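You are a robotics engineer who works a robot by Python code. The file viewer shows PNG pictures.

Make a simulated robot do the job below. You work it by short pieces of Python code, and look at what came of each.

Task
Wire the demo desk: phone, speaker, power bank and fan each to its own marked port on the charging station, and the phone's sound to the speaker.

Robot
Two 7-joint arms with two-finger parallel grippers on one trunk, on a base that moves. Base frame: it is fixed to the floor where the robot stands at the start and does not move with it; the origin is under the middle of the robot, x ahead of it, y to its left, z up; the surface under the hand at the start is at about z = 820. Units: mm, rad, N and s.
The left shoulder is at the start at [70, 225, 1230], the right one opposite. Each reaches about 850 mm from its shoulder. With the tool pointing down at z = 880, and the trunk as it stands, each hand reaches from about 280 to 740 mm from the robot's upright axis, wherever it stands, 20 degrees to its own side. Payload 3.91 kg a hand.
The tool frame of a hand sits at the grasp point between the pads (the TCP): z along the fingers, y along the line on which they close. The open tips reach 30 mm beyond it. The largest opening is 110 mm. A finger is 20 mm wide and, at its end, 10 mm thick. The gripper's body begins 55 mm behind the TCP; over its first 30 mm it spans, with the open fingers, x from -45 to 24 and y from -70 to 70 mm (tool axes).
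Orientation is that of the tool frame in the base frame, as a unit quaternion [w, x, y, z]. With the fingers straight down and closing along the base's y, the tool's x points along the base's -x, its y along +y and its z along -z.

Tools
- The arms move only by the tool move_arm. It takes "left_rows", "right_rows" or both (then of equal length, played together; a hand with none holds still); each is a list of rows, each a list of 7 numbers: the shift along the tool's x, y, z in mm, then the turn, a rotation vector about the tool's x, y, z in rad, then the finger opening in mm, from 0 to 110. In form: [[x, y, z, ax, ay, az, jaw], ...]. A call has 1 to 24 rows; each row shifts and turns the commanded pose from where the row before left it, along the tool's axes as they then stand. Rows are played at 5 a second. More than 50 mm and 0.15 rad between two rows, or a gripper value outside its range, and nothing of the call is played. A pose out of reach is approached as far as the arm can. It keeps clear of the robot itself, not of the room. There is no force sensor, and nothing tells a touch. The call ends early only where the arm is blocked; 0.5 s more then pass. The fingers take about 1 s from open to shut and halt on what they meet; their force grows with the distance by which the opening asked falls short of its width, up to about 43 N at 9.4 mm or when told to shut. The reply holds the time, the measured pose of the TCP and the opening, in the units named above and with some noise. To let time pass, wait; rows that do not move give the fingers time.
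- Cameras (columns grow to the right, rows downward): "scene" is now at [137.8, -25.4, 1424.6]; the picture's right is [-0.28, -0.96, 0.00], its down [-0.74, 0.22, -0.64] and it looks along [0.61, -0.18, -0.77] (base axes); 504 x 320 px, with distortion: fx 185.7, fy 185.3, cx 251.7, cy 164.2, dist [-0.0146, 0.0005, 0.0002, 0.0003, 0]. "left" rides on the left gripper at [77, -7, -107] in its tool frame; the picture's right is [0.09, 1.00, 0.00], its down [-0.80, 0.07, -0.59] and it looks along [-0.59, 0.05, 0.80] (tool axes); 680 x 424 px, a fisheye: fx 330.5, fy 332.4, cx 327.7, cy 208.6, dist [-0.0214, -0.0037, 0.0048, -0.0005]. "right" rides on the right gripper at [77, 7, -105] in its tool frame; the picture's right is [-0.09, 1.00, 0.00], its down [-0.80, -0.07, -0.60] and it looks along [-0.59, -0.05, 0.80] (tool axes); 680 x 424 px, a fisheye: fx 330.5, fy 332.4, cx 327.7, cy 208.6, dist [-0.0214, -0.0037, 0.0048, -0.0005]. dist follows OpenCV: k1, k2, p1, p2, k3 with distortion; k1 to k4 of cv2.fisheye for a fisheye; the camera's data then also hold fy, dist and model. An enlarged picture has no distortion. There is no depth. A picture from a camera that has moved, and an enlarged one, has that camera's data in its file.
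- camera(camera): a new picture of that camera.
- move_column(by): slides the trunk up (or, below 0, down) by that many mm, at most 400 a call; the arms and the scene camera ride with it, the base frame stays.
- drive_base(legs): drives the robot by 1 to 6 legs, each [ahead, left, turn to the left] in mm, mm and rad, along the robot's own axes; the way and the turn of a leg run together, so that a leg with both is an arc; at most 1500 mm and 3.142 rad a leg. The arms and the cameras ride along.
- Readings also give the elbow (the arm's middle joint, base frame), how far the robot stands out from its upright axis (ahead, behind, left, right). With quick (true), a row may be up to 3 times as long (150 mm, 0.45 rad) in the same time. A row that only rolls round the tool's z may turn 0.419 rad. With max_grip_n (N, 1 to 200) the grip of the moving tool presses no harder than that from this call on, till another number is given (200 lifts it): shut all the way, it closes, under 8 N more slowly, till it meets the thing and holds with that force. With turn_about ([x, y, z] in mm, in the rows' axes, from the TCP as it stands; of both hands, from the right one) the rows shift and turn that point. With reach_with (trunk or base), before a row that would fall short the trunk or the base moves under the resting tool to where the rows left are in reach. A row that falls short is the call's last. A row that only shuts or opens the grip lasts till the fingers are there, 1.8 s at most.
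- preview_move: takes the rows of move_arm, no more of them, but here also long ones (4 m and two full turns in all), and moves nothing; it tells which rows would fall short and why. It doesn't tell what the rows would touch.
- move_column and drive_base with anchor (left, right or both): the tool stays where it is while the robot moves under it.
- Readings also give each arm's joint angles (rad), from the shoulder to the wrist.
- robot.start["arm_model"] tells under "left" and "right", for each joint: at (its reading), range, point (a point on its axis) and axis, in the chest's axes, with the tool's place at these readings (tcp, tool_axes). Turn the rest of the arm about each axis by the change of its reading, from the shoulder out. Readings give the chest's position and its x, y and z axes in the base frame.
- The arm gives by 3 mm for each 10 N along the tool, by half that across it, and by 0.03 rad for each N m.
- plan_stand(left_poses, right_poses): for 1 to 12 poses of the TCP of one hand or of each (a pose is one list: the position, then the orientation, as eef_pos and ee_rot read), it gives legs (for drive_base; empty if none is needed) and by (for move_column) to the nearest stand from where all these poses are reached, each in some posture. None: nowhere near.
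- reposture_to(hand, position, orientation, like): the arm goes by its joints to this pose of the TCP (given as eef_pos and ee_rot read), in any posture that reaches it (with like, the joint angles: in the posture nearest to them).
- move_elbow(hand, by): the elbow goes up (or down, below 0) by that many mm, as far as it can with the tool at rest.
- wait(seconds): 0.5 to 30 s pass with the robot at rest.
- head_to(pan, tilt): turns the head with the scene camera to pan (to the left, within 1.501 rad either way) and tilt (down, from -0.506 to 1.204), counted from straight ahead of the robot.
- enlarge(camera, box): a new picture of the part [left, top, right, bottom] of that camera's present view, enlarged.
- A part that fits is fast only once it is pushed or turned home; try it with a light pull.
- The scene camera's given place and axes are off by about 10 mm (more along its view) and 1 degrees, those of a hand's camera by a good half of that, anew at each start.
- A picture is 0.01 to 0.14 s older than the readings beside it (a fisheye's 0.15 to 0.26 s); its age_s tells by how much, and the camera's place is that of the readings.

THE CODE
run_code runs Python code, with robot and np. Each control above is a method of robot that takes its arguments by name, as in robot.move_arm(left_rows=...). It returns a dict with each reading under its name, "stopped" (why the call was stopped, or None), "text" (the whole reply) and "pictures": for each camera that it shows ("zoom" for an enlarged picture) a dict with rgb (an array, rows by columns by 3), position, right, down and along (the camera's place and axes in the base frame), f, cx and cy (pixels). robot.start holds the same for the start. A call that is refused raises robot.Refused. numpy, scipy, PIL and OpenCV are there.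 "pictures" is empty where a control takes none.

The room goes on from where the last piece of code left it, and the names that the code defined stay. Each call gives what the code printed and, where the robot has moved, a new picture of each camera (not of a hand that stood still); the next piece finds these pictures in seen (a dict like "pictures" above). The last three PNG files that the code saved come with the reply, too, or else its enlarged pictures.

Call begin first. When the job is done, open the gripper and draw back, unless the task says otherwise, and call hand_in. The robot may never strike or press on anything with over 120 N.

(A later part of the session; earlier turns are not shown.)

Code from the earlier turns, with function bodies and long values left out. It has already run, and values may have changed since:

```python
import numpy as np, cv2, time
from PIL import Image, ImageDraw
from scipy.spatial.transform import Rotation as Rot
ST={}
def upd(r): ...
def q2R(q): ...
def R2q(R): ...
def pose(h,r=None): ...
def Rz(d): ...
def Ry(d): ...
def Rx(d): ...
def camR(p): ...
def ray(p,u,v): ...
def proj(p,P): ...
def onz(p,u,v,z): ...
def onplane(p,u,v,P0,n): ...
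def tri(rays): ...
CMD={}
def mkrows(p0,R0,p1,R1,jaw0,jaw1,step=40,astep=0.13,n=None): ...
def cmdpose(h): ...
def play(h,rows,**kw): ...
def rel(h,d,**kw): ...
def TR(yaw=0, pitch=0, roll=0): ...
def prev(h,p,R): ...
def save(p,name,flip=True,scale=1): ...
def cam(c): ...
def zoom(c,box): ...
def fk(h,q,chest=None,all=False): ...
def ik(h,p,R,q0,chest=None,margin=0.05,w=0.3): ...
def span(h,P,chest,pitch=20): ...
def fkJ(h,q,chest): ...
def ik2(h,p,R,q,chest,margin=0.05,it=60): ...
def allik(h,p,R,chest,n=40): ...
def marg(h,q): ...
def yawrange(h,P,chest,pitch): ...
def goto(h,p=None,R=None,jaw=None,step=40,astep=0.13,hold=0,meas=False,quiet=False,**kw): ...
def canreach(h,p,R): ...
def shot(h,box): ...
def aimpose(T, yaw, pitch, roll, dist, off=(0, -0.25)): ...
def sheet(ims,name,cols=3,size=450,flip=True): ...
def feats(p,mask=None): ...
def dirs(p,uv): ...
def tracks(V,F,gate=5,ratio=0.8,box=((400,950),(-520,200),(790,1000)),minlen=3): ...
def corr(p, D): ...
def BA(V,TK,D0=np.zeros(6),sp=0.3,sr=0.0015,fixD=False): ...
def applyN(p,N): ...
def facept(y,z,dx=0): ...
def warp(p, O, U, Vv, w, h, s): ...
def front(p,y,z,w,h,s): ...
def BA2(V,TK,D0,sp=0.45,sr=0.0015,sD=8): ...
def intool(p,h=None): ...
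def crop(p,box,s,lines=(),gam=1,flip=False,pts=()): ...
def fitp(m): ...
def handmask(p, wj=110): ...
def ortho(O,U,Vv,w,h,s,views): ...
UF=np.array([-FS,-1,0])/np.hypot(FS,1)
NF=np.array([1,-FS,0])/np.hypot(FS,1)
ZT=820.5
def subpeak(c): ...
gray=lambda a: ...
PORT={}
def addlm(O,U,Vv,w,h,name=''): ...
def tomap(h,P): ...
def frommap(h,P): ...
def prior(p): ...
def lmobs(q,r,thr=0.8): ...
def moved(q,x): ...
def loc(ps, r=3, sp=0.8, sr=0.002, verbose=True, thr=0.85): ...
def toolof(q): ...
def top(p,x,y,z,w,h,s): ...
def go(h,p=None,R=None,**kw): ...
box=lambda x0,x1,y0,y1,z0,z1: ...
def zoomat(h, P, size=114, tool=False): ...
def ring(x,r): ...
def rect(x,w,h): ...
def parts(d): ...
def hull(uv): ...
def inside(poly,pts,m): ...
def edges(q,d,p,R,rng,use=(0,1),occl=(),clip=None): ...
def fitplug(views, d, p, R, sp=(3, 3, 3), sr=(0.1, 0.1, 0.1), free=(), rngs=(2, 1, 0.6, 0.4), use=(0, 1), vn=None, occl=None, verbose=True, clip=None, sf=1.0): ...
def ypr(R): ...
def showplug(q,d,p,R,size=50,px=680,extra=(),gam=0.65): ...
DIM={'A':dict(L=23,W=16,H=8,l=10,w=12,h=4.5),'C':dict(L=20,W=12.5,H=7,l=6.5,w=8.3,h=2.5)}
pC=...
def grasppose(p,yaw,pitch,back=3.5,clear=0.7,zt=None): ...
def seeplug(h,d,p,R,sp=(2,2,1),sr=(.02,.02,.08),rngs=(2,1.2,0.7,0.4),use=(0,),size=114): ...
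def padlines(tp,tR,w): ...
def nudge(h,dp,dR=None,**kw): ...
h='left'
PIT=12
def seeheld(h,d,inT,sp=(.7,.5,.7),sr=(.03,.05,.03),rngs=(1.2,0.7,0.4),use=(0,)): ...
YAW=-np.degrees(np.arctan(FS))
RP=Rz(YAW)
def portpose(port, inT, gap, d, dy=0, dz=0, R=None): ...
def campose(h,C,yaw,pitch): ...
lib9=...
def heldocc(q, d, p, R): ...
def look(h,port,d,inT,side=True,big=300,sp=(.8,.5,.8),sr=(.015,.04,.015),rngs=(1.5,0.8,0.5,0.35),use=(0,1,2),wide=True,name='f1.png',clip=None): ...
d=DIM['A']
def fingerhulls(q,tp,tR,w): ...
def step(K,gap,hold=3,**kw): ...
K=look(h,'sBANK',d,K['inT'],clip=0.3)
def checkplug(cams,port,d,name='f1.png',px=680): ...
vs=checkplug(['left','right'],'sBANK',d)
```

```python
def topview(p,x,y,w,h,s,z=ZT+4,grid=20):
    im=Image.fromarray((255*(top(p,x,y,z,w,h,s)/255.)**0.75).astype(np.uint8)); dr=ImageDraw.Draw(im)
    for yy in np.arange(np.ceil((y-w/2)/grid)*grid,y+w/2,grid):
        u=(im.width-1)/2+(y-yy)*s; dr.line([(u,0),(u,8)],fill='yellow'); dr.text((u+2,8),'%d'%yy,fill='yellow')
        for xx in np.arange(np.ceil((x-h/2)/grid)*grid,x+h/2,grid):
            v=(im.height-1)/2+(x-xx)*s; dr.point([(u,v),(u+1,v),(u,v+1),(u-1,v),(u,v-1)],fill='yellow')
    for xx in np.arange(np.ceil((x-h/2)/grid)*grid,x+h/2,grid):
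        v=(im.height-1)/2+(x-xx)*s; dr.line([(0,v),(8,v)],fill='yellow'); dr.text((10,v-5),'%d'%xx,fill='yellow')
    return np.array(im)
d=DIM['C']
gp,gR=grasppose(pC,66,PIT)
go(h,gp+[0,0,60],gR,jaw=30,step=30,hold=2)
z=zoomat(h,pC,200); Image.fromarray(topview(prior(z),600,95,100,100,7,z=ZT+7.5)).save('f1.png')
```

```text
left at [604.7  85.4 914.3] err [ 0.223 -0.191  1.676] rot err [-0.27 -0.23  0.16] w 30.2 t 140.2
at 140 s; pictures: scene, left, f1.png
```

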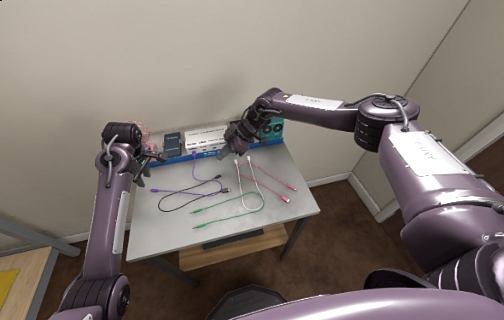

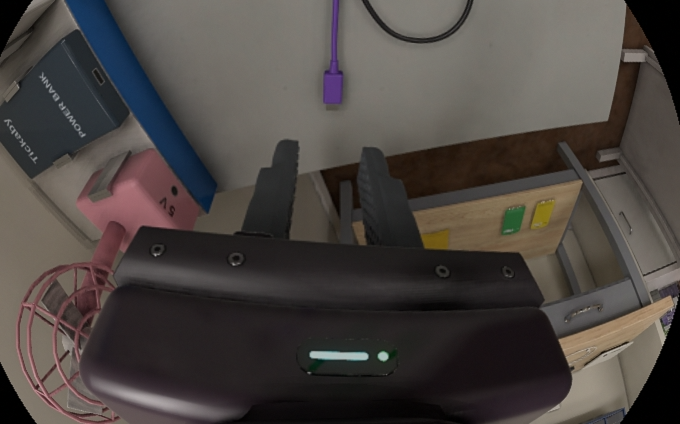

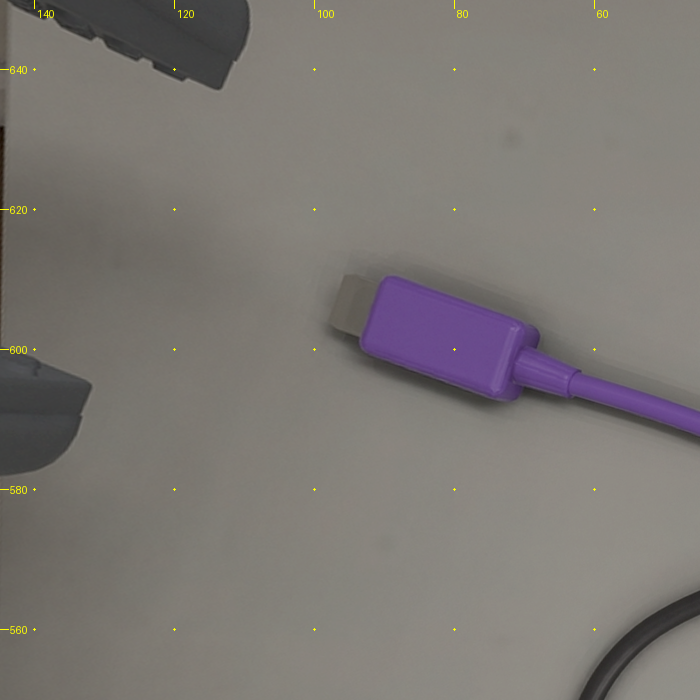

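```python
def pregrasp(h,d,x,y,yaw,jaw=None,back=3.5,clear=0.5,flat=True):
    jaw=jaw or d['W']+13
    sr=(.02,.02,.08) if flat else (.1,.06,.08)
    if d.get('round'): sr=(1e-3,)+sr[1:]
    q,pp,RR,tp,tR=seeplug(h,d,[x,y,ZT+d['H']/2+0.5],Rz(yaw),sr=sr,rngs=(2.5,1.5,0.8,0.4),use=(0,2))
    for up in (14,4):
        zt=np.clip(pp[2]-d['H']/2,ZT-2,ZT+2.5)
        gp,gR=grasppose(pp,ypr(RR)[0],PIT,back,clear,zt)
        if up==14: go(h,gp+[0,0,up],gR,jaw=jaw,step=25,hold=2)
        else: nudge(h,gp+[0,0,up]-tp,gR@tR.T,step=10,hold=2)
        q,pp,RR,tp,tR=seeplug(h,d,pp,RR,sr=sr,use=(0,2))
    gp,gR=grasppose(pp,ypr(RR)[0],PIT,back,clear,pp[2]-d['H']/2)
    print('to go',(gp-tp).round(2),np.degrees(Rot.from_matrix(gR@tR.T).as_rotvec()).round(1))
    Image.fromarray(showplug(q,d,pp,RR,size=60,extra=padlines(tp,tR,jaw))).save('f1.png')
    return dict(p=pp,R=RR,dp=gp-tp,back=back,clear=clear,sr=sr)
def seeheld(h,d,inT,sp=(.7,.4,.7),sr=(.015,.04,.015),rngs=(1.2,0.7,0.4)):
    z=zoomat(h,inT[0]-inT[1][:,0]*8,tool=True); q=intool(z)
    oc=heldocc(q,d,*inT)+fingerhulls(q,np.zeros(3),np.eye(3),ST[h+'_width'])[0 if h=='left' else 2:][:2]
    _,pp,RR,_=fitplug([q],d,inT[0],inT[1],sp=sp,sr=sr,rngs=rngs,use=(0,1,2),occl=[oc],verbose=False)
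    print('held',pp.round(2),'ypr rel',ypr(TR(0,PIT)@RR).round(1)); return q,(pp,RR)
def grip(h,d,G,lift=20):
    nudge(h,G['dp'],step=5,hold=2)
    q,pp,RR,tp,tR=seeplug(h,d,G['p'],G['R'],sr=G['sr'],use=(0,2))
    gp,gR=grasppose(pp,ypr(RR)[0],PIT,G['back'],G['clear'],pp[2]-d['H']/2); print('to go',(gp-tp).round(2))
    if np.linalg.norm(gp-tp)>0.9:
        nudge(h,gp-tp,hold=2); q,pp,RR,tp,tR=seeplug(h,d,pp,RR,sr=G['sr'],use=(0,2))
    p=tR.T@(pp-tp); p[1]=YC[h]; print('in tool',p)
    go(h,jaw=0,hold=2); rel(h,[0,0,lift],step=10,hold=1)
    q2,inT=seeheld(h,d,(p,TR(0,PIT).T))
    Image.fromarray(np.hstack([showplug(q,d,pp,RR,size=56),showplug(q2,d,*inT,size=56)])).save('f1.png')
    return inT
YC={'left':0.15,'right':0.3}
G=pregrasp(h,d,605.5,92.3,69.5)
```

```text
fit [605.7   92.44 825.02] ypr [70.1  0.5 -0.3] moved [ 0.2  -0.13  0.22] sd [0.22 0.05 0.36] [0.7 0.8 0.1] n [146] {} 
left at [596.9  72.3 869.5] err [-2.16  -1.784  2.358] rot err [-0.3   0.01  0.06] w 25.2 t 141.3
fit [606.55  91.22 825.03] ypr [70.   0.1 -0.3] moved [-0.86 -1.22  0.01] sd [0.34 0.04 0.37] [0.6 0.6 0.1] n [126] {} 
left at [600.9  75.  855.6] err [ 0.193 -0.616  0.671] rot err [-0.14 -0.05  0.36] w 25.2 t 142.4
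fit [606.07  93.57 824.66] ypr [70.2 -0.5  0.1] moved [ 2.05  1.26 -0.36] sd [0.33 0.04 0.32] [0.6 0.6 0.1] n [126] {} 
to go [-0.46 -0.54 -1.9 ] [-0.1  0.1 -0.1]
at 142 s; pictures: scene, left, f1.png
```

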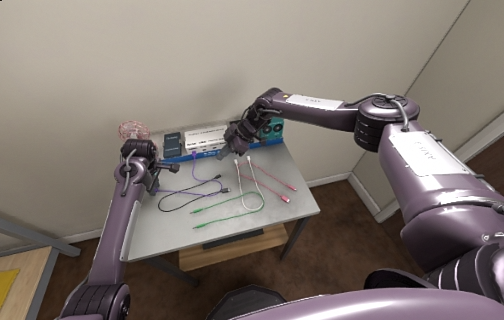

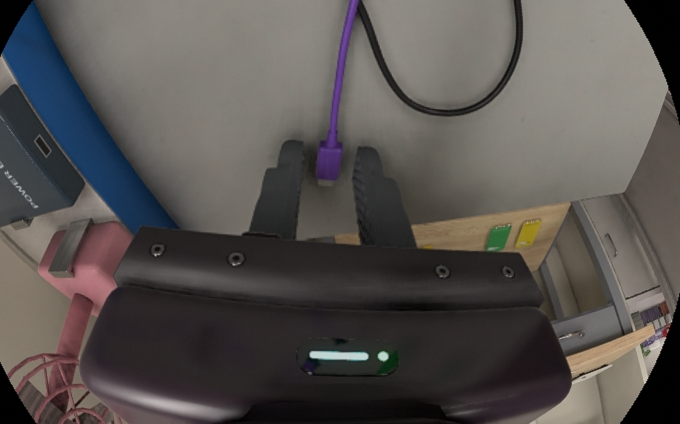

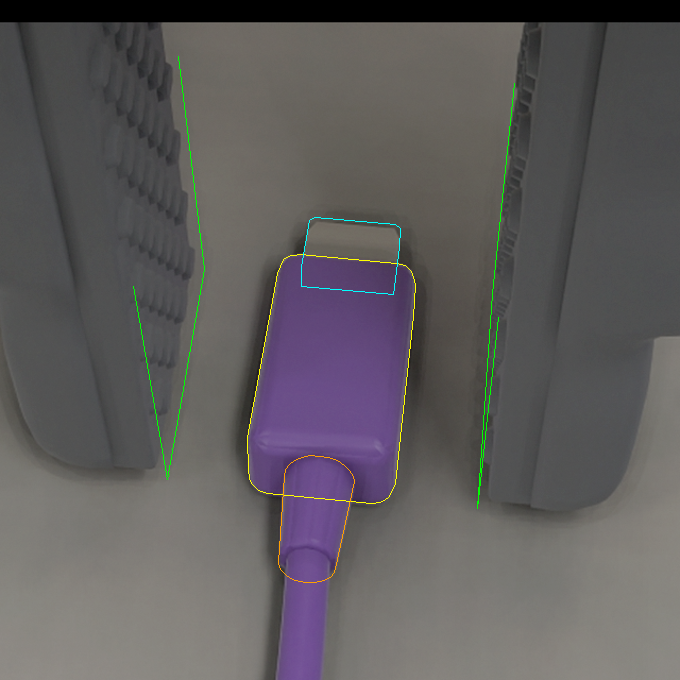

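```python
DIM['C'].update(l=6.6,cl=1.2,c=0.55)
G['dp'][2]-=0.5; G['clear']=0
inT=grip(h,d,G)
go(h,[625,45,895],TR(40,PIT),step=25,astep=0.1,quiet=True)
p1,R1=portpose('bank',inT,14,d,R=TR(YAW,PIT)); print(p1)
go(h,p1+[-15,8,0],TR(8,PIT),step=25,astep=0.1,quiet=True)
go(h,p1,R1,step=15,hold=3)
p,R=campose('right',[622,-255,945],90,45); print(p)
go('right',p,R,hold=3)
K=look(h,'bank',d,inT,name='f2.png')
```

```text
left at [599.7  72.8 853.6] err [-0.55  -2.278  1.068] rot err [-0.14 -0.05  0.36] w 25.2 t 143.1
fit [605.43  93.13 825.15] ypr [70.2 -0.3  0.2] moved [-0.63  0.46  0.48] sd [0.33 0.04 0.32] [0.6 0.5 0.1] n [129] {} 
to go [-0.44  0.46 -0.73]
left at [599.2  73.2 851.9] err [-0.612 -2.338  0.099] rot err [-0.14 -0.05  0.36] w 25.2 t 143.8
fit [605.75  92.1  824.96] ypr [70.1 -0.3  0.2] moved [-0.86 -0.66 -0.2 ] sd [0.34 0.04 0.32] [0.6 0.5 0.1] n [128] {} 
in tool [-12.493   0.15   31.071]
left at [599.3  74.4 853.4] err [-0.512 -1.138  1.599] rot err [-0.06  0.01  0.46] w 10.7 t 145.0
left at [599.7  76.7 871.9] err [-0.112  1.162  0.099] rot err [-0.14 -0.05  0.36] w 10.7 t 145.7
held [-12.26   0.01  31.03] ypr rel [ 0.3 -2.1 -0.2]
[678.658   2.717 892.219]
left at [678.7   0.7 893. ] err [ 0.042 -2.017  0.781] rot err [-0.22  0.07  0.1 ] w 10.7 t 150.0
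[ 632.551 -110.692  922.107]
right at [ 631.4 -112.4  921.4] err [-1.151 -1.708 -0.707] rot err [ 0.08  0.06 -0.15] w 0.0 t 152.0
loc left n 5 shift [-1.22  0.49  0.76] rot deg [-0.08 -0.04  0.06] rms 0.34 sd [0.12 0.12 0.1 ]
loc right n 3 shift [ 1.03 -0.65  0.27] rot deg [-0.03  0.02  0.1 ] rms 0.26 sd [0.86 1.53 0.59]
tip-port (in,left,up) [-12.93  -1.55  -0.79] plug ypr [ 0.7 -1.2 -0.9] in tool [-13.     0.2   32.19] [ 0.6 -1.  -0.6] tcp-read [ 0.2  0.  -0.4]
at 152 s; pictures: scene, right, left, f1.png, f2.png
```

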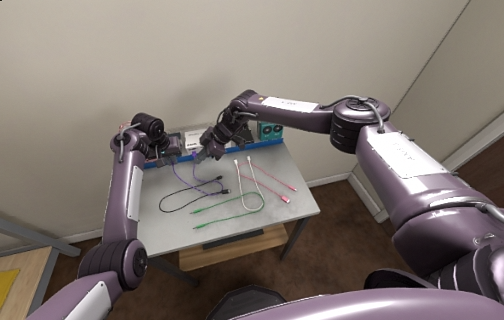

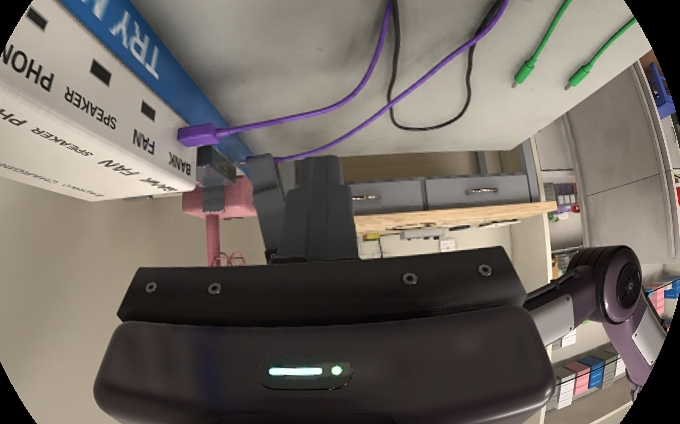

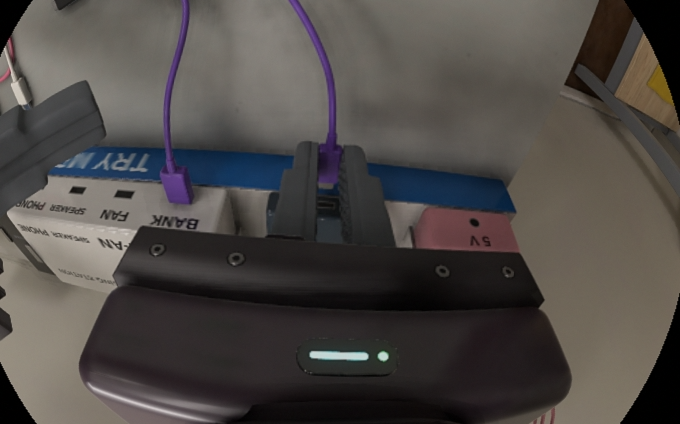

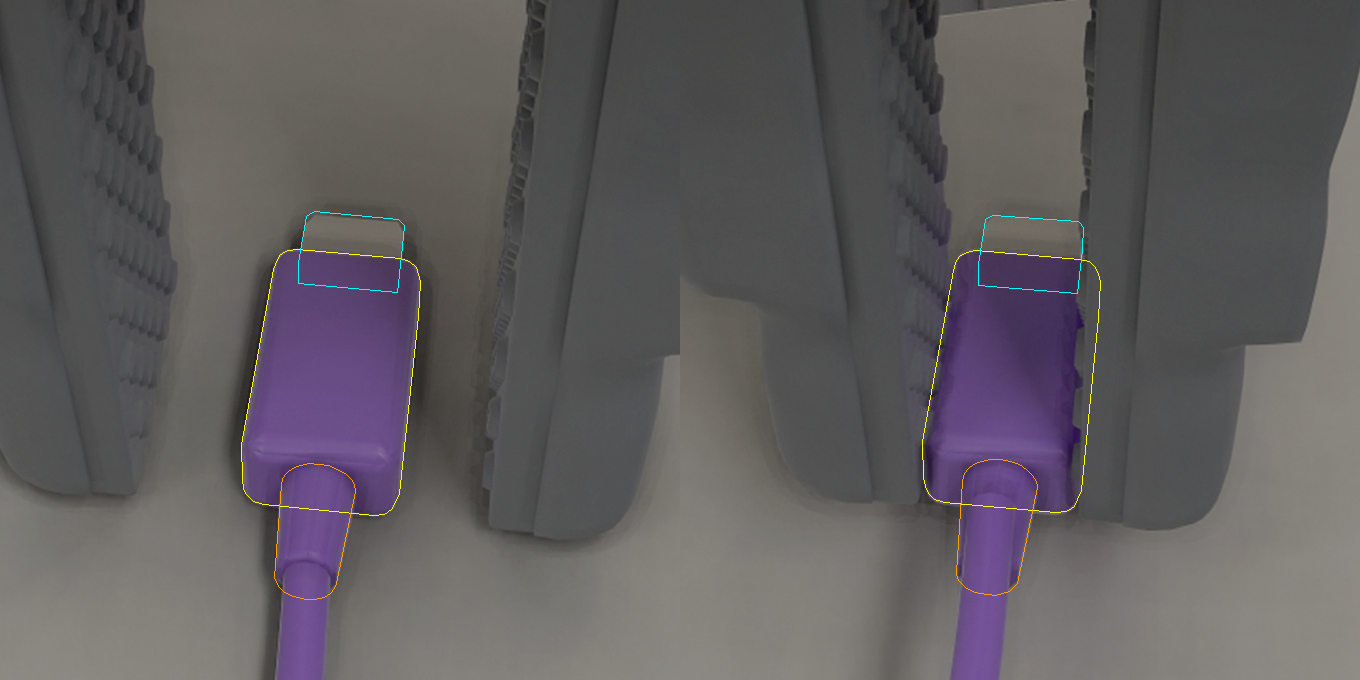

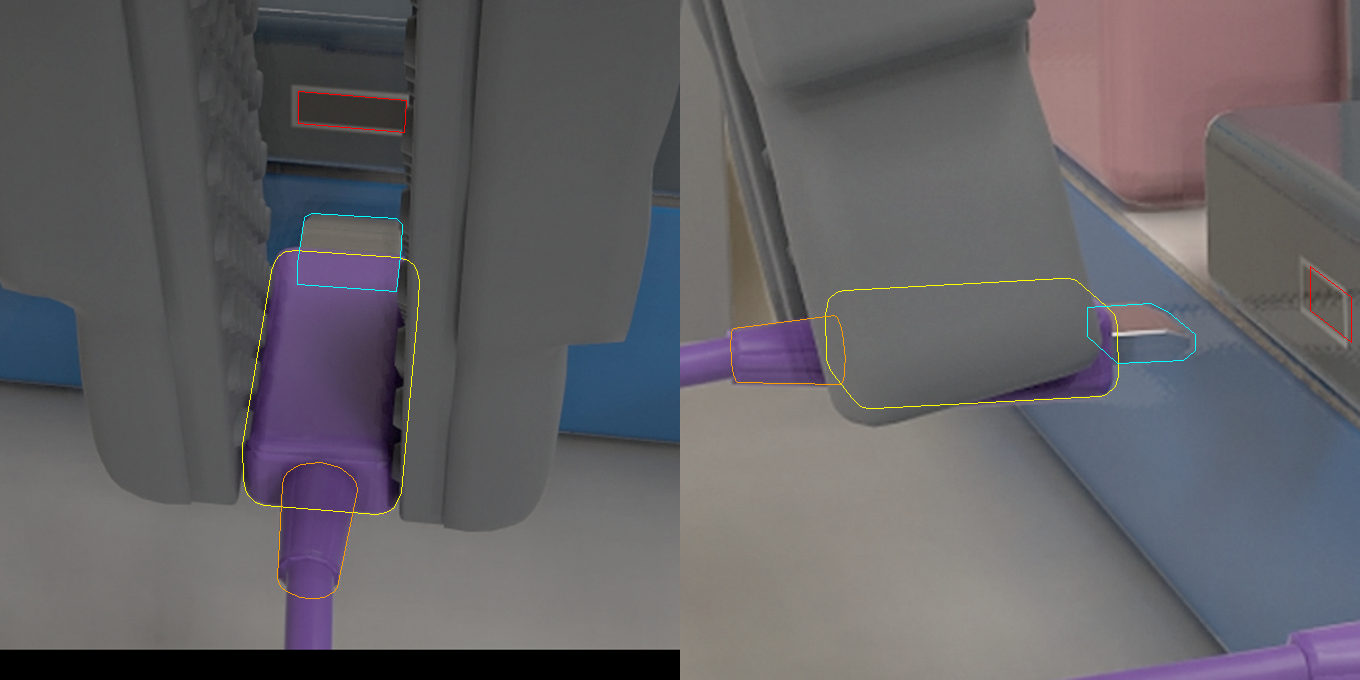

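```python
src=lib9[lib9.index('def look'):].replace("loc([zoomat(o,PORT[port]-NF*10)],sp=2,sr=0.003,r=4)","loc([zoomat(o,PORT[port]-NF*12),zoomat(o,PORT[port]+NF*15,size=250)],sp=2,sr=0.003,r=4)").replace("big=300","big=360").replace("shot(h,[330-big/2,30,330+big/2,30+big])","shot(h,[330-big/2,20,330+big/2,20+big])")
exec(src)
def approach(port,d,K,gaps=(6,2),tol=0.45,**kw):
    for g in gaps:
        step(K,g,quiet=True); K=look(h,port,d,K['inT'],**kw)
    for i in range(4):
        if np.abs(K['err'][1:]).max()<tol: break
        step(K,min(2,max(1.3,-K['err'][0])),quiet=True); K=look(h,port,d,K['inT'],**kw)
    return K
K=look(h,'bank',d,inT,name=None)
K=approach('bank',d,K)
```

```text
loc left n 8 shift [-1.22  0.53  0.78] rot deg [-0.08 -0.02  0.05] rms 0.25 sd [0.05 0.09 0.05]
loc right n 27 shift [ 2.4   2.19 -0.85] rot deg [-0.12 -0.15  0.13] rms 0.74 sd [0.08 0.08 0.1 ]
tip-port (in,left,up) [-12.78  -1.48  -0.89] plug ypr [ 0.7 -1.  -0.8] in tool [-13.11   0.23  32.37] [ 0.6 -0.8 -0.5] tcp-read [ 0.2  0.1 -0.4]
step [6.81 1.33 0.89]
loc left n 7 shift [ 1.   -0.62  0.47] rot deg [-0.06 -0.04 -0.  ] rms 0.2 sd [0.06 0.09 0.05]
loc right n 25 shift [ 2.81  0.65 -1.03] rot deg [-0.15 -0.13  0.09] rms 0.76 sd [0.08 0.09 0.1 ]
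tip-port (in,left,up) [-5.29  0.54 -0.28] plug ypr [ 0.6 -1.2 -0.6] in tool [-13.17   0.22  32.47] [ 0.6 -1.1 -0.2] tcp-read [ 1.3 -0.5 -1.1]
step [ 3.27 -0.61  0.28]
loc left n 7 shift [-0.21  0.36  0.49] rot deg [-0.07 -0.05 -0.01] rms 0.28 sd [0.06 0.09 0.05]
loc right n 25 shift [ 2.75  0.46 -0.92] rot deg [-0.14 -0.14  0.07] rms 0.76 sd [0.08 0.09 0.1 ]
tip-port (in,left,up) [-2.03  0.2   0.65] plug ypr [ 0.8 -1.1 -0.8] in tool [-13.13   0.27  32.37] [ 0.7 -1.  -0.5] tcp-read [ 0.9 -0.4  0.3]
step [ 0.03 -0.2  -0.65]
loc left n 7 shift [-0.23  1.24  0.77] rot deg [-0.02 -0.05 -0.02] rms 0.28 sd [0.06 0.09 0.05]
loc right n 25 shift [ 2.59  0.58 -0.81] rot deg [-0.14 -0.15  0.08] rms 0.76 sd [0.08 0.09 0.1 ]
tip-port (in,left,up) [-2.46 -0.81  0.52] plug ypr [ 0.6 -1.2 -1.1] in tool [-13.15   0.19  32.34] [ 0.5 -1.  -0.8] tcp-read [-0.2  0.5 -0. ]
step [ 0.48  0.8  -0.52]
loc left n 7 shift [-0.44 -0.52  0.67] rot deg [-0.04 -0.05 -0.06] rms 0.25 sd [0.06 0.09 0.05]
loc right n 25 shift [ 2.62  0.6  -0.93] rot deg [-0.15 -0.14  0.07] rms 0.75 sd [0.08 0.09 0.1 ]
tip-port (in,left,up) [-1.84  0.06 -0.47] plug ypr [ 0.6 -1.1 -1. ] in tool [-13.14   0.18  32.31] [ 0.5 -1.  -0.7] tcp-read [-0.3 -1.3 -0.6]
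step [-0.   -0.06  0.47]
loc left n 7 shift [-0.42 -0.46  0.84] rot deg [-0.03 -0.05 -0.06] rms 0.27 sd [0.06 0.09 0.05]
loc right n 25 shift [ 2.6   0.56 -0.9 ] rot deg [-0.14 -0.15  0.08] rms 0.75 sd [0.08 0.09 0.1 ]
tip-port (in,left,up) [-1.8   0.08 -0.22] plug ypr [ 0.5 -0.8 -0.4] in tool [-13.2    0.14  32.16] [ 0.4 -0.7 -0.2] tcp-read [-0.4 -1.3 -0.4]
at 158 s; pictures: scene, left, f1.png
```

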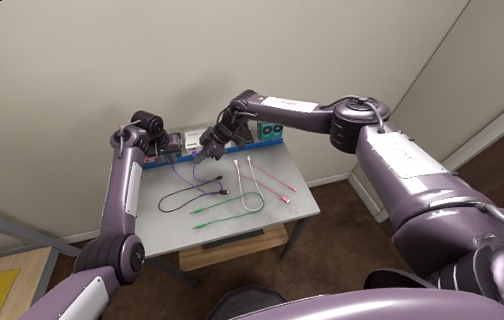

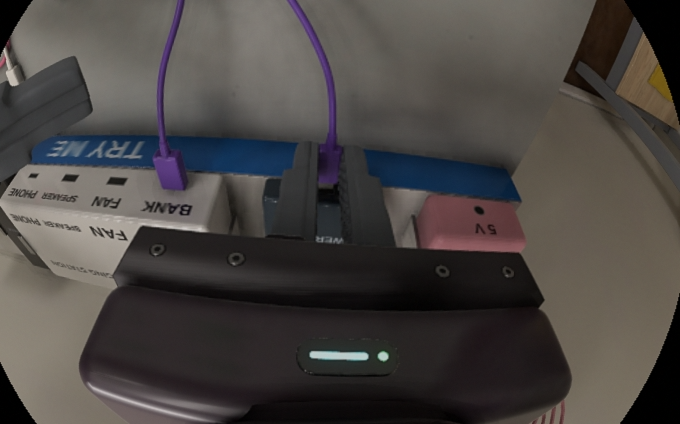

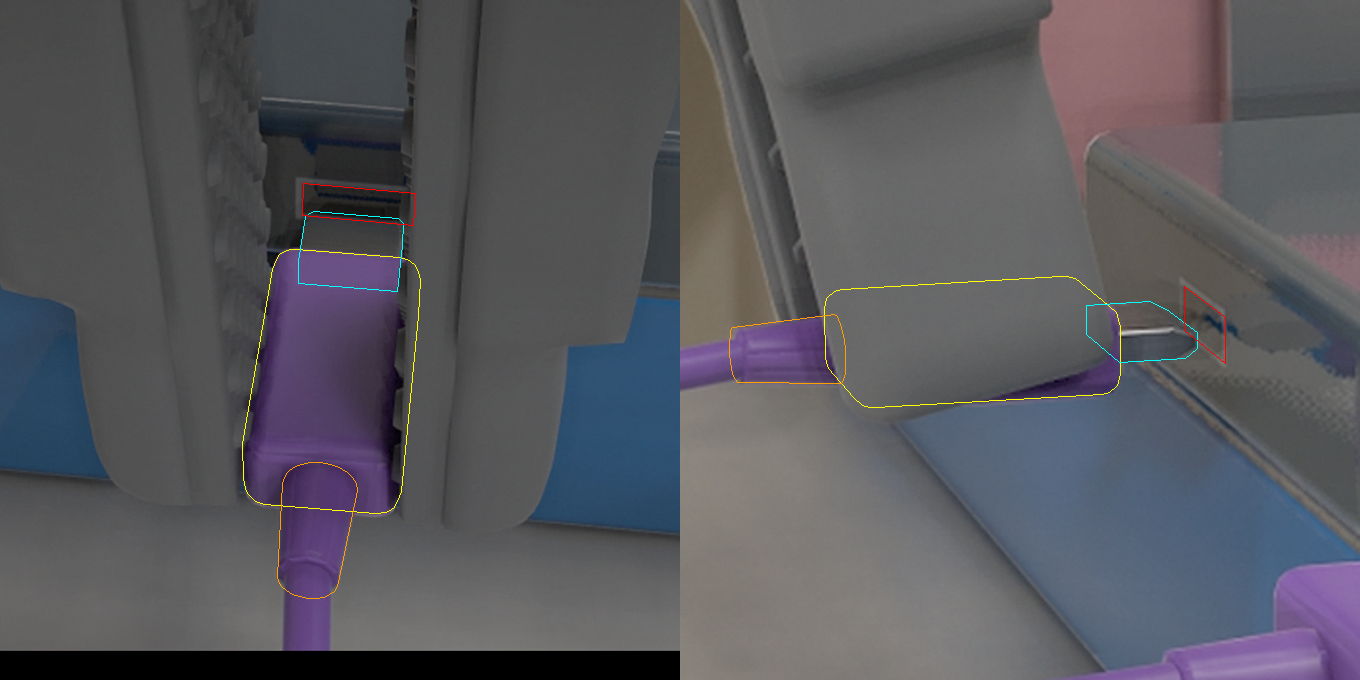

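```python
_loc=loc
def loc(ps,**kw):
    kw.setdefault('verbose',False); return _loc(ps,**kw)
def feed(port,d,K,maxlag=7.5,first=2.2):
    x0=K['err'][0]; c0=cmdpose(h)[0].copy()
    step(K,-first,step=1.5,quiet=True); K=look(h,port,d,K['inT'],clip=0.3)
    lag=lambda:(cmdpose(h)[0]-c0)@NF-(K['err'][0]-x0)
    print('  lag',round(lag(),2))
    if K['err'][0]<0.6: print('not entered'); K['lag']=lag(); return K
    for i in range(8):
        x=K['err'][0]; nudge(h,NF*min(3.5,max(2,d['l']-x+1)),step=1.5,hold=2,quiet=True); K=look(h,port,d,K['inT'],clip=0.3); print('  lag',round(lag(),2))
        if lag()>maxlag or (K['err'][0]-x<0.4 and x>d['l']-0.8 and lag()>4): break
    K['lag']=lag(); return K
K=feed('bank',d,K)
```

```text
step [ 4.   -0.17  0.22]
tip-port (in,left,up) [ 0.96 -0.05  0.41] plug ypr [ 0.3 -0.6  0.2] in tool [-13.26   0.12  32.15] [ 0.3 -0.3  0.5] tcp-read [-0.  -0.3  1.4]
  lag 1.24
tip-port (in,left,up) [ 1.73 -0.04  0.42] plug ypr [ 0.3 -0.9  0.9] in tool [-13.29   0.13  32.17] [ 0.3 -0.1  1. ] tcp-read [0.5 0.9 0.3]
  lag 3.97
tip-port (in,left,up) [3.25 0.05 0.46] plug ypr [ 0.2 -0.9  1.3] in tool [-13.25   0.11  32.1 ] [ 0.3 -0.   1.4] tcp-read [-0.3 -0.2  0.6]
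  lag 5.95
tip-port (in,left,up) [6.57 0.17 0.16] plug ypr [ 0.4 -1.4  1.1] in tool [-12.98   0.2   32.23] [ 0.5 -0.5  1.3] tcp-read [-0.9 -0.1  0.2]
  lag 6.13
tip-port (in,left,up) [6.7  0.25 0.09] plug ypr [ 0.6 -1.7  1.2] in tool [-13.01   0.28  32.26] [ 0.6 -0.5  1.3] tcp-read [-0.8 -0.2  0.2]
  lag 8.0
at 163 s; pictures: scene, left, f1.png
```

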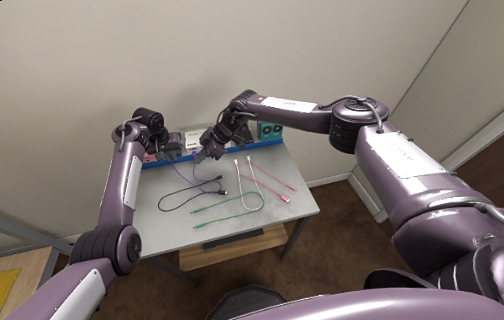

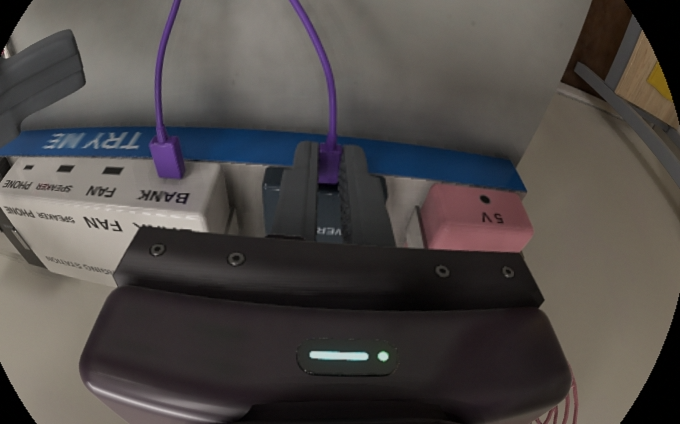

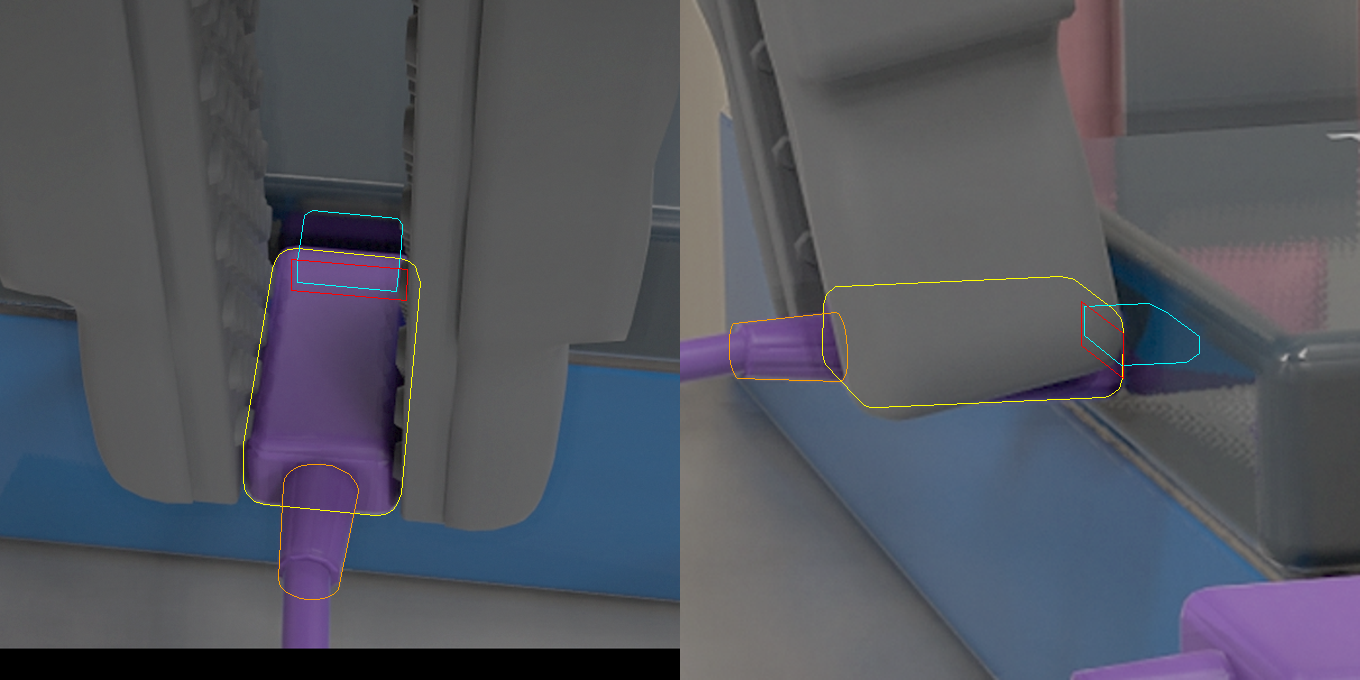

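```python
def finish(port,d,K,pull=1.5,out=(-30,0,30)):
    x=K['err'][0]
    nudge(h,-NF*(K['lag']+pull),step=2,hold=2); K2=look(h,port,d,K['inT'],clip=0.3,name=None)
    print('came out by',round(x-K2['err'][0],2))
    if x-K2['err'][0]>0.5: print('NOT HOLDING'); return K2
    nudge(h,NF*(pull+1),step=2,hold=1,quiet=True)
    go(h,jaw=d['W']+11,hold=3,quiet=True)
    nudge(h,[-6,0,22],step=10,quiet=True); nudge(h,list(out),step=25,hold=1)
    return checkplug([h,'right' if h=='left' else 'left'],port,d)
vs=finish('bank',d,K)
```

```text
left at [699.1   2.6 893.1] err [ 2.85  -1.137  0.203] rot err [-0.33 -0.17 -0.02] w 10.7 t 164.5
tip-port (in,left,up) [6.67 0.31 0.28] plug ypr [ 0.7 -0.4  1.1] in tool [-13.01   0.31  32.21] [ 0.7 -0.4  1.5] tcp-read [-0.8 -0.2  0.2]
came out by 0.04
left at [662.3   4.2 944.9] err [-0.449  0.519  0.003] rot err [-0.21  0.07 -0.01] w 22.7 t 168.7
bank body front to face (in,left,up) [0.16 0.01 0.4 ] ypr [ 0.2 -0.1  0.8]
at 169 s; pictures: scene, left, f1.png
```

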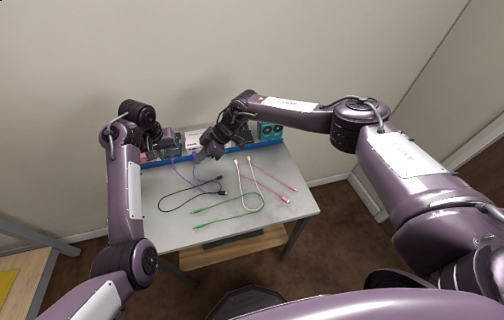

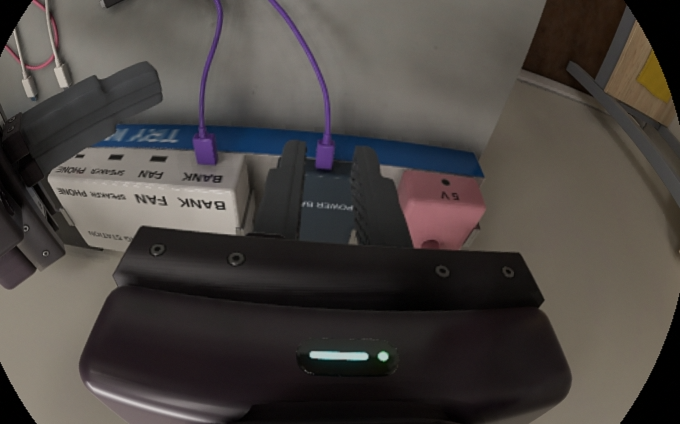

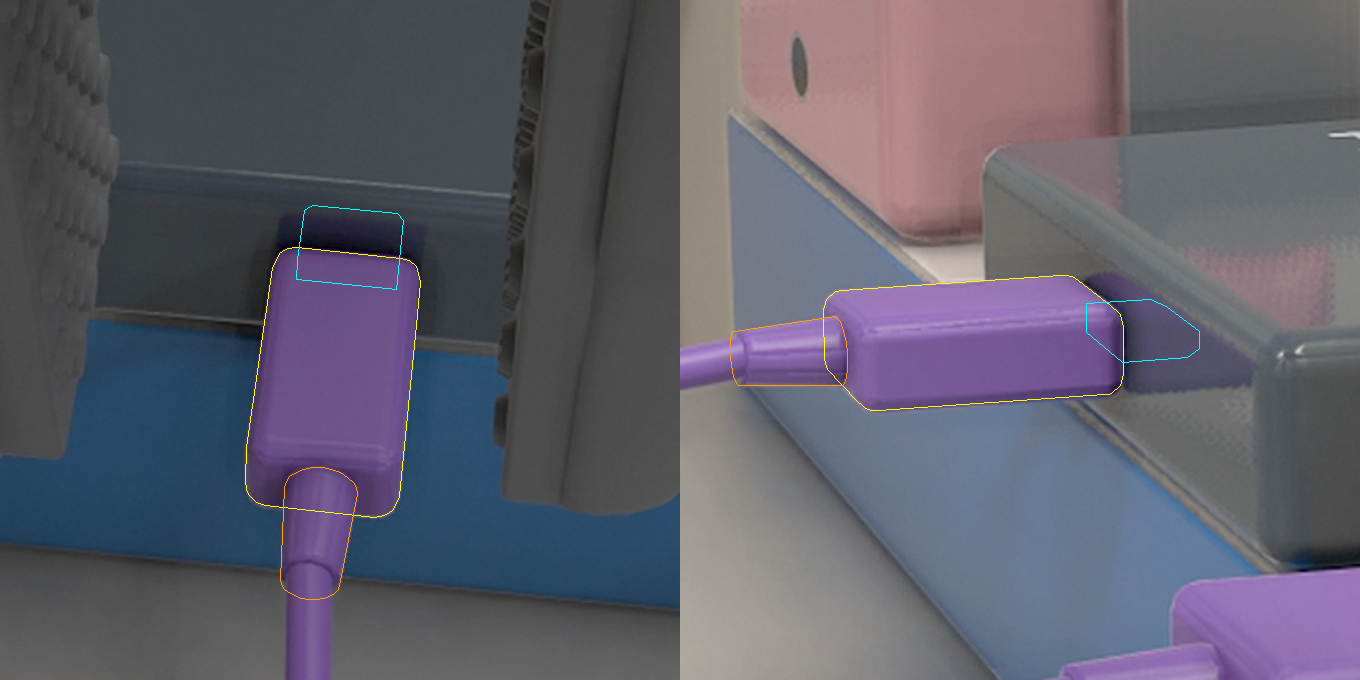

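```python
go('right',[590,-200,1000],TR(70,35),quiet=True)
go('left',[620,60,990],TR(0,25),quiet=True)
go('right',[470,-270,1050],TR(20,5),jaw=110,quiet=True)
go('right',[450,-270,1050],TR(0,0),hold=2)
z1=shot('right',[150,0,550,400]); f=cam('right')
ov=topview(prior(f),545,-175,640,400,2.4)
Image.fromarray(ov).save('f1.png')
Image.fromarray(topview(prior(z1),545,-300,320,280,4)).save('f2.png')
```

```text
Traceback (most recent call last):
  File "code60", line 3, in <module>
    go('left',[620,60,990],TR(0,25),quiet=True)
    ~~^^^^^^^^^^^^^^^^^^^^^^^^^^^^^^^^^^^^^^^^^
  File "code37", line 9, in go
    if 'every row is in reach' not in t: raise RuntimeError('not moved: '+t)
                                         ^^^^^^^^^^^^^^^^^^^^^^^^^^^^^^^^^^^
RuntimeError: not moved: left hand would fall short: row 3 (row 3: the arm would meet the robot's body; short by 17.0 mm and 0.052 rad; another posture of the arm reaches the last pose; with reach_with the robot looks for a place from which the rows are in reach)
at 171 s; pictures: scene, right
```

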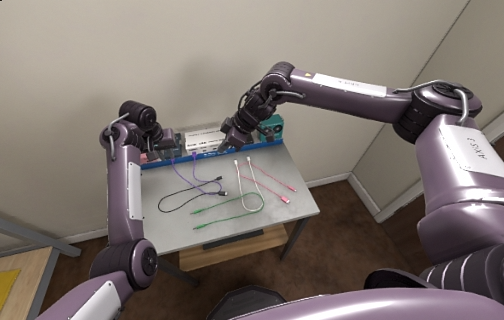

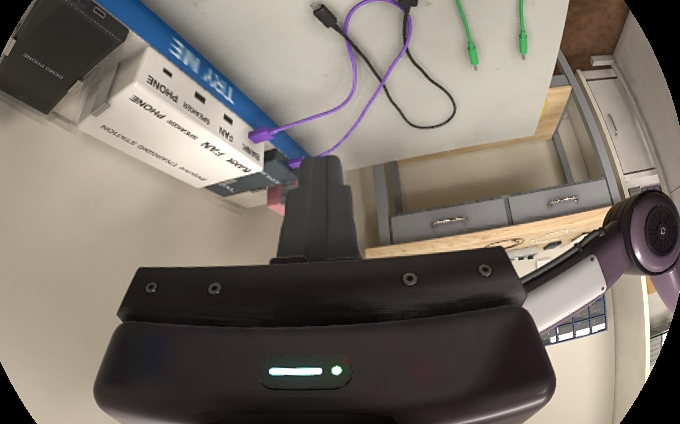

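```python
go('left',[610,20,990],TR(0,38),quiet=True)
go('right',[470,-290,1080],TR(20,5),jaw=110,quiet=True)
go('right',[440,-290,1080],TR(0,0),hold=2)
z1=shot('right',[150,0,550,400]); f=cam('right')
ov=topview(prior(f),545,-175,640,400,2.4)
Image.fromarray(ov).save('f1.png')
Image.fromarray(topview(prior(z1),545,-300,320,280,4)).save('f2.png')
```

```text
right at [ 437.6 -288.5 1081.8] err [-2.4  1.5  1.8] rot err [ 0.   -0.11  0.  ] w 110.0 t 175.3
at 175 s; pictures: scene, right, left, f1.png, f2.png
```

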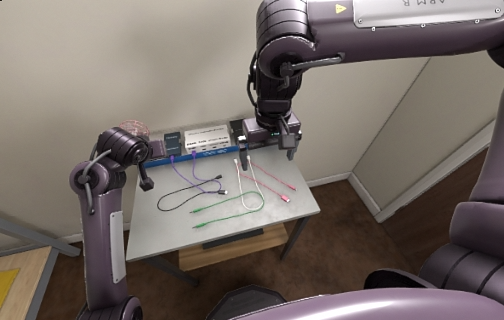

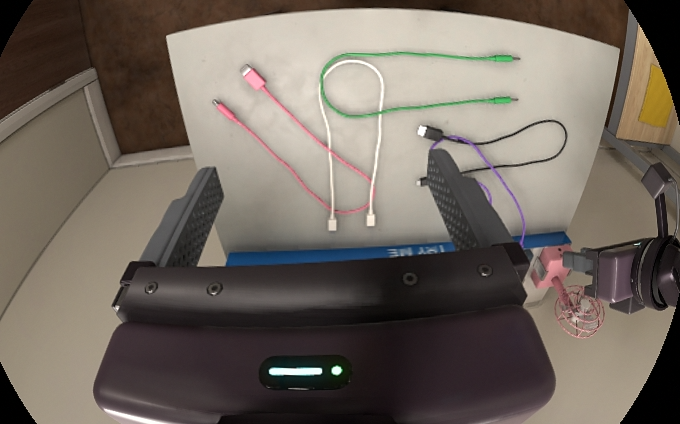

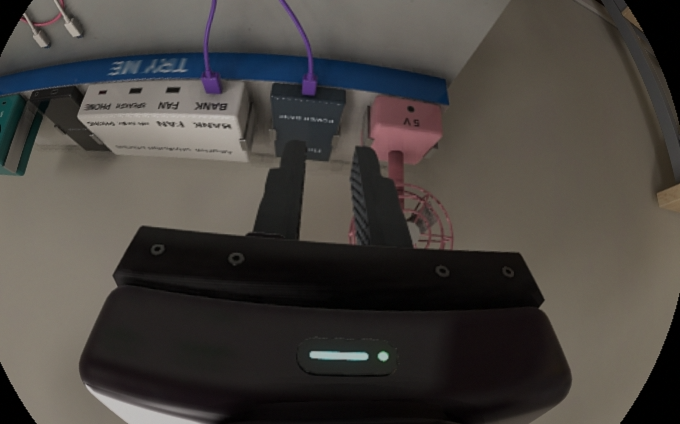

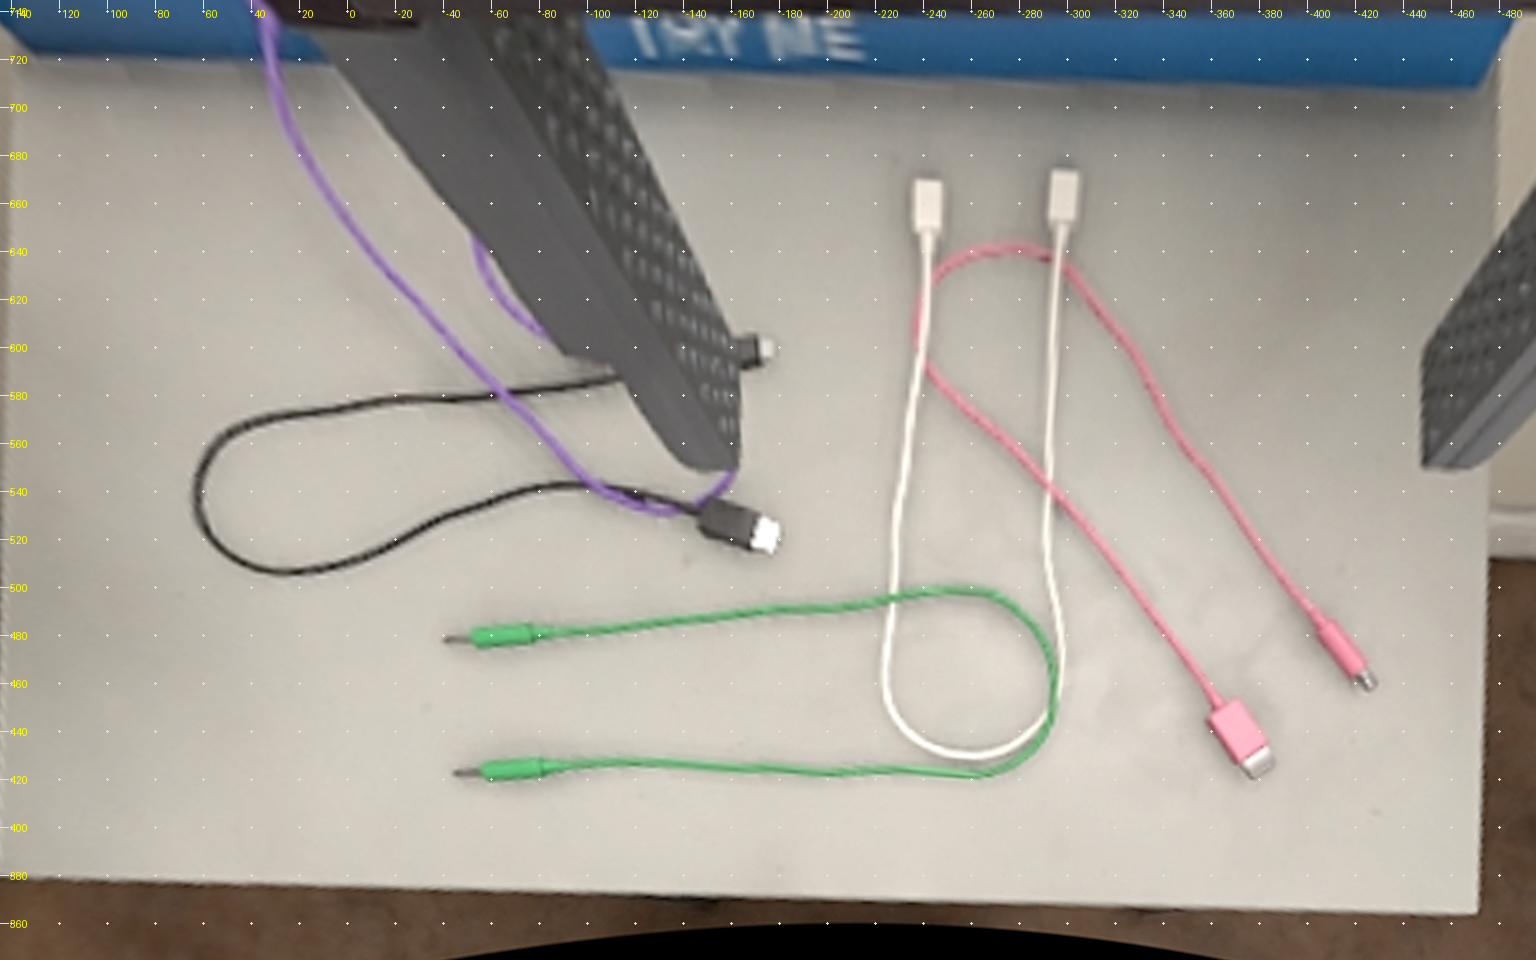

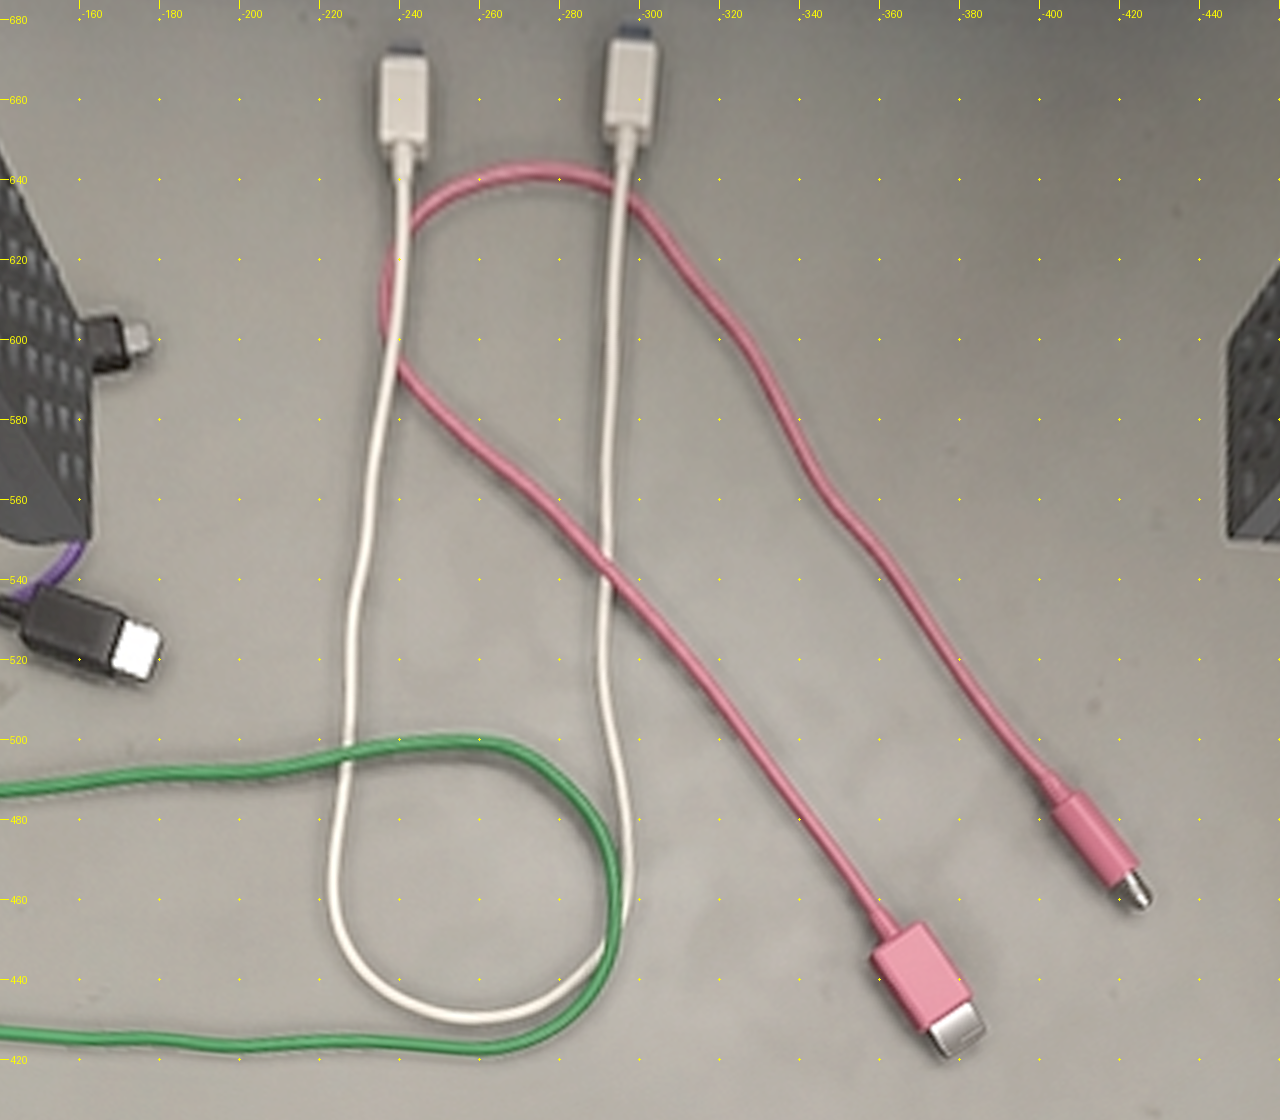

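```python
go('right',[470,-470,1080],TR(0,15),jaw=0,quiet=True)
gp,gR=grasppose([466,-420,825],-141,PIT)
print(gp)
r=robot.plan_stand(left_poses=[[*map(float,gp),*R2q(gR)],[*map(float,gp+[0,0,60]),*R2q(gR)]]); print(r['text'])
r=upd(robot.drive_base(legs=[[-20,-360,0]])); print(r['robot x, y, heading'],r['stopped']); CMD.clear()
print(pose('left')[0],ST['left_joint angles'],ST['chest position'])
prev('left',gp+[0,0,60],gR)
prev('left',gp,gR)
```

```text
[ 481.169 -407.716  852.624]
legs: [[75.0, -150.0, 0.0]]
by: 0.0
[-4.6, -498.9, -0.004] None
[ 588.5 -349.   991.2] [0.335, 0.044, -0.093, 1.892, -0.656, -1.552, 0.759] [2.9, -502.2, 1228.6]
left hand would fall short: row 3, 4 (row 3: the arm would meet the robot's body; short by 12.0 mm and 0.209 rad; another posture of the arm reaches the last pose; with reach_with the robot looks for a place from which the rows are in reach)
left hand would fall short: row 2, 4 (row 2: the arm would meet the robot's body; short by 45.0 mm and 0.593 rad; another posture of the arm reaches the last pose; with reach_with the robot looks for a place from which the rows are in reach)
at 180 s; pictures: scene, right, left
```

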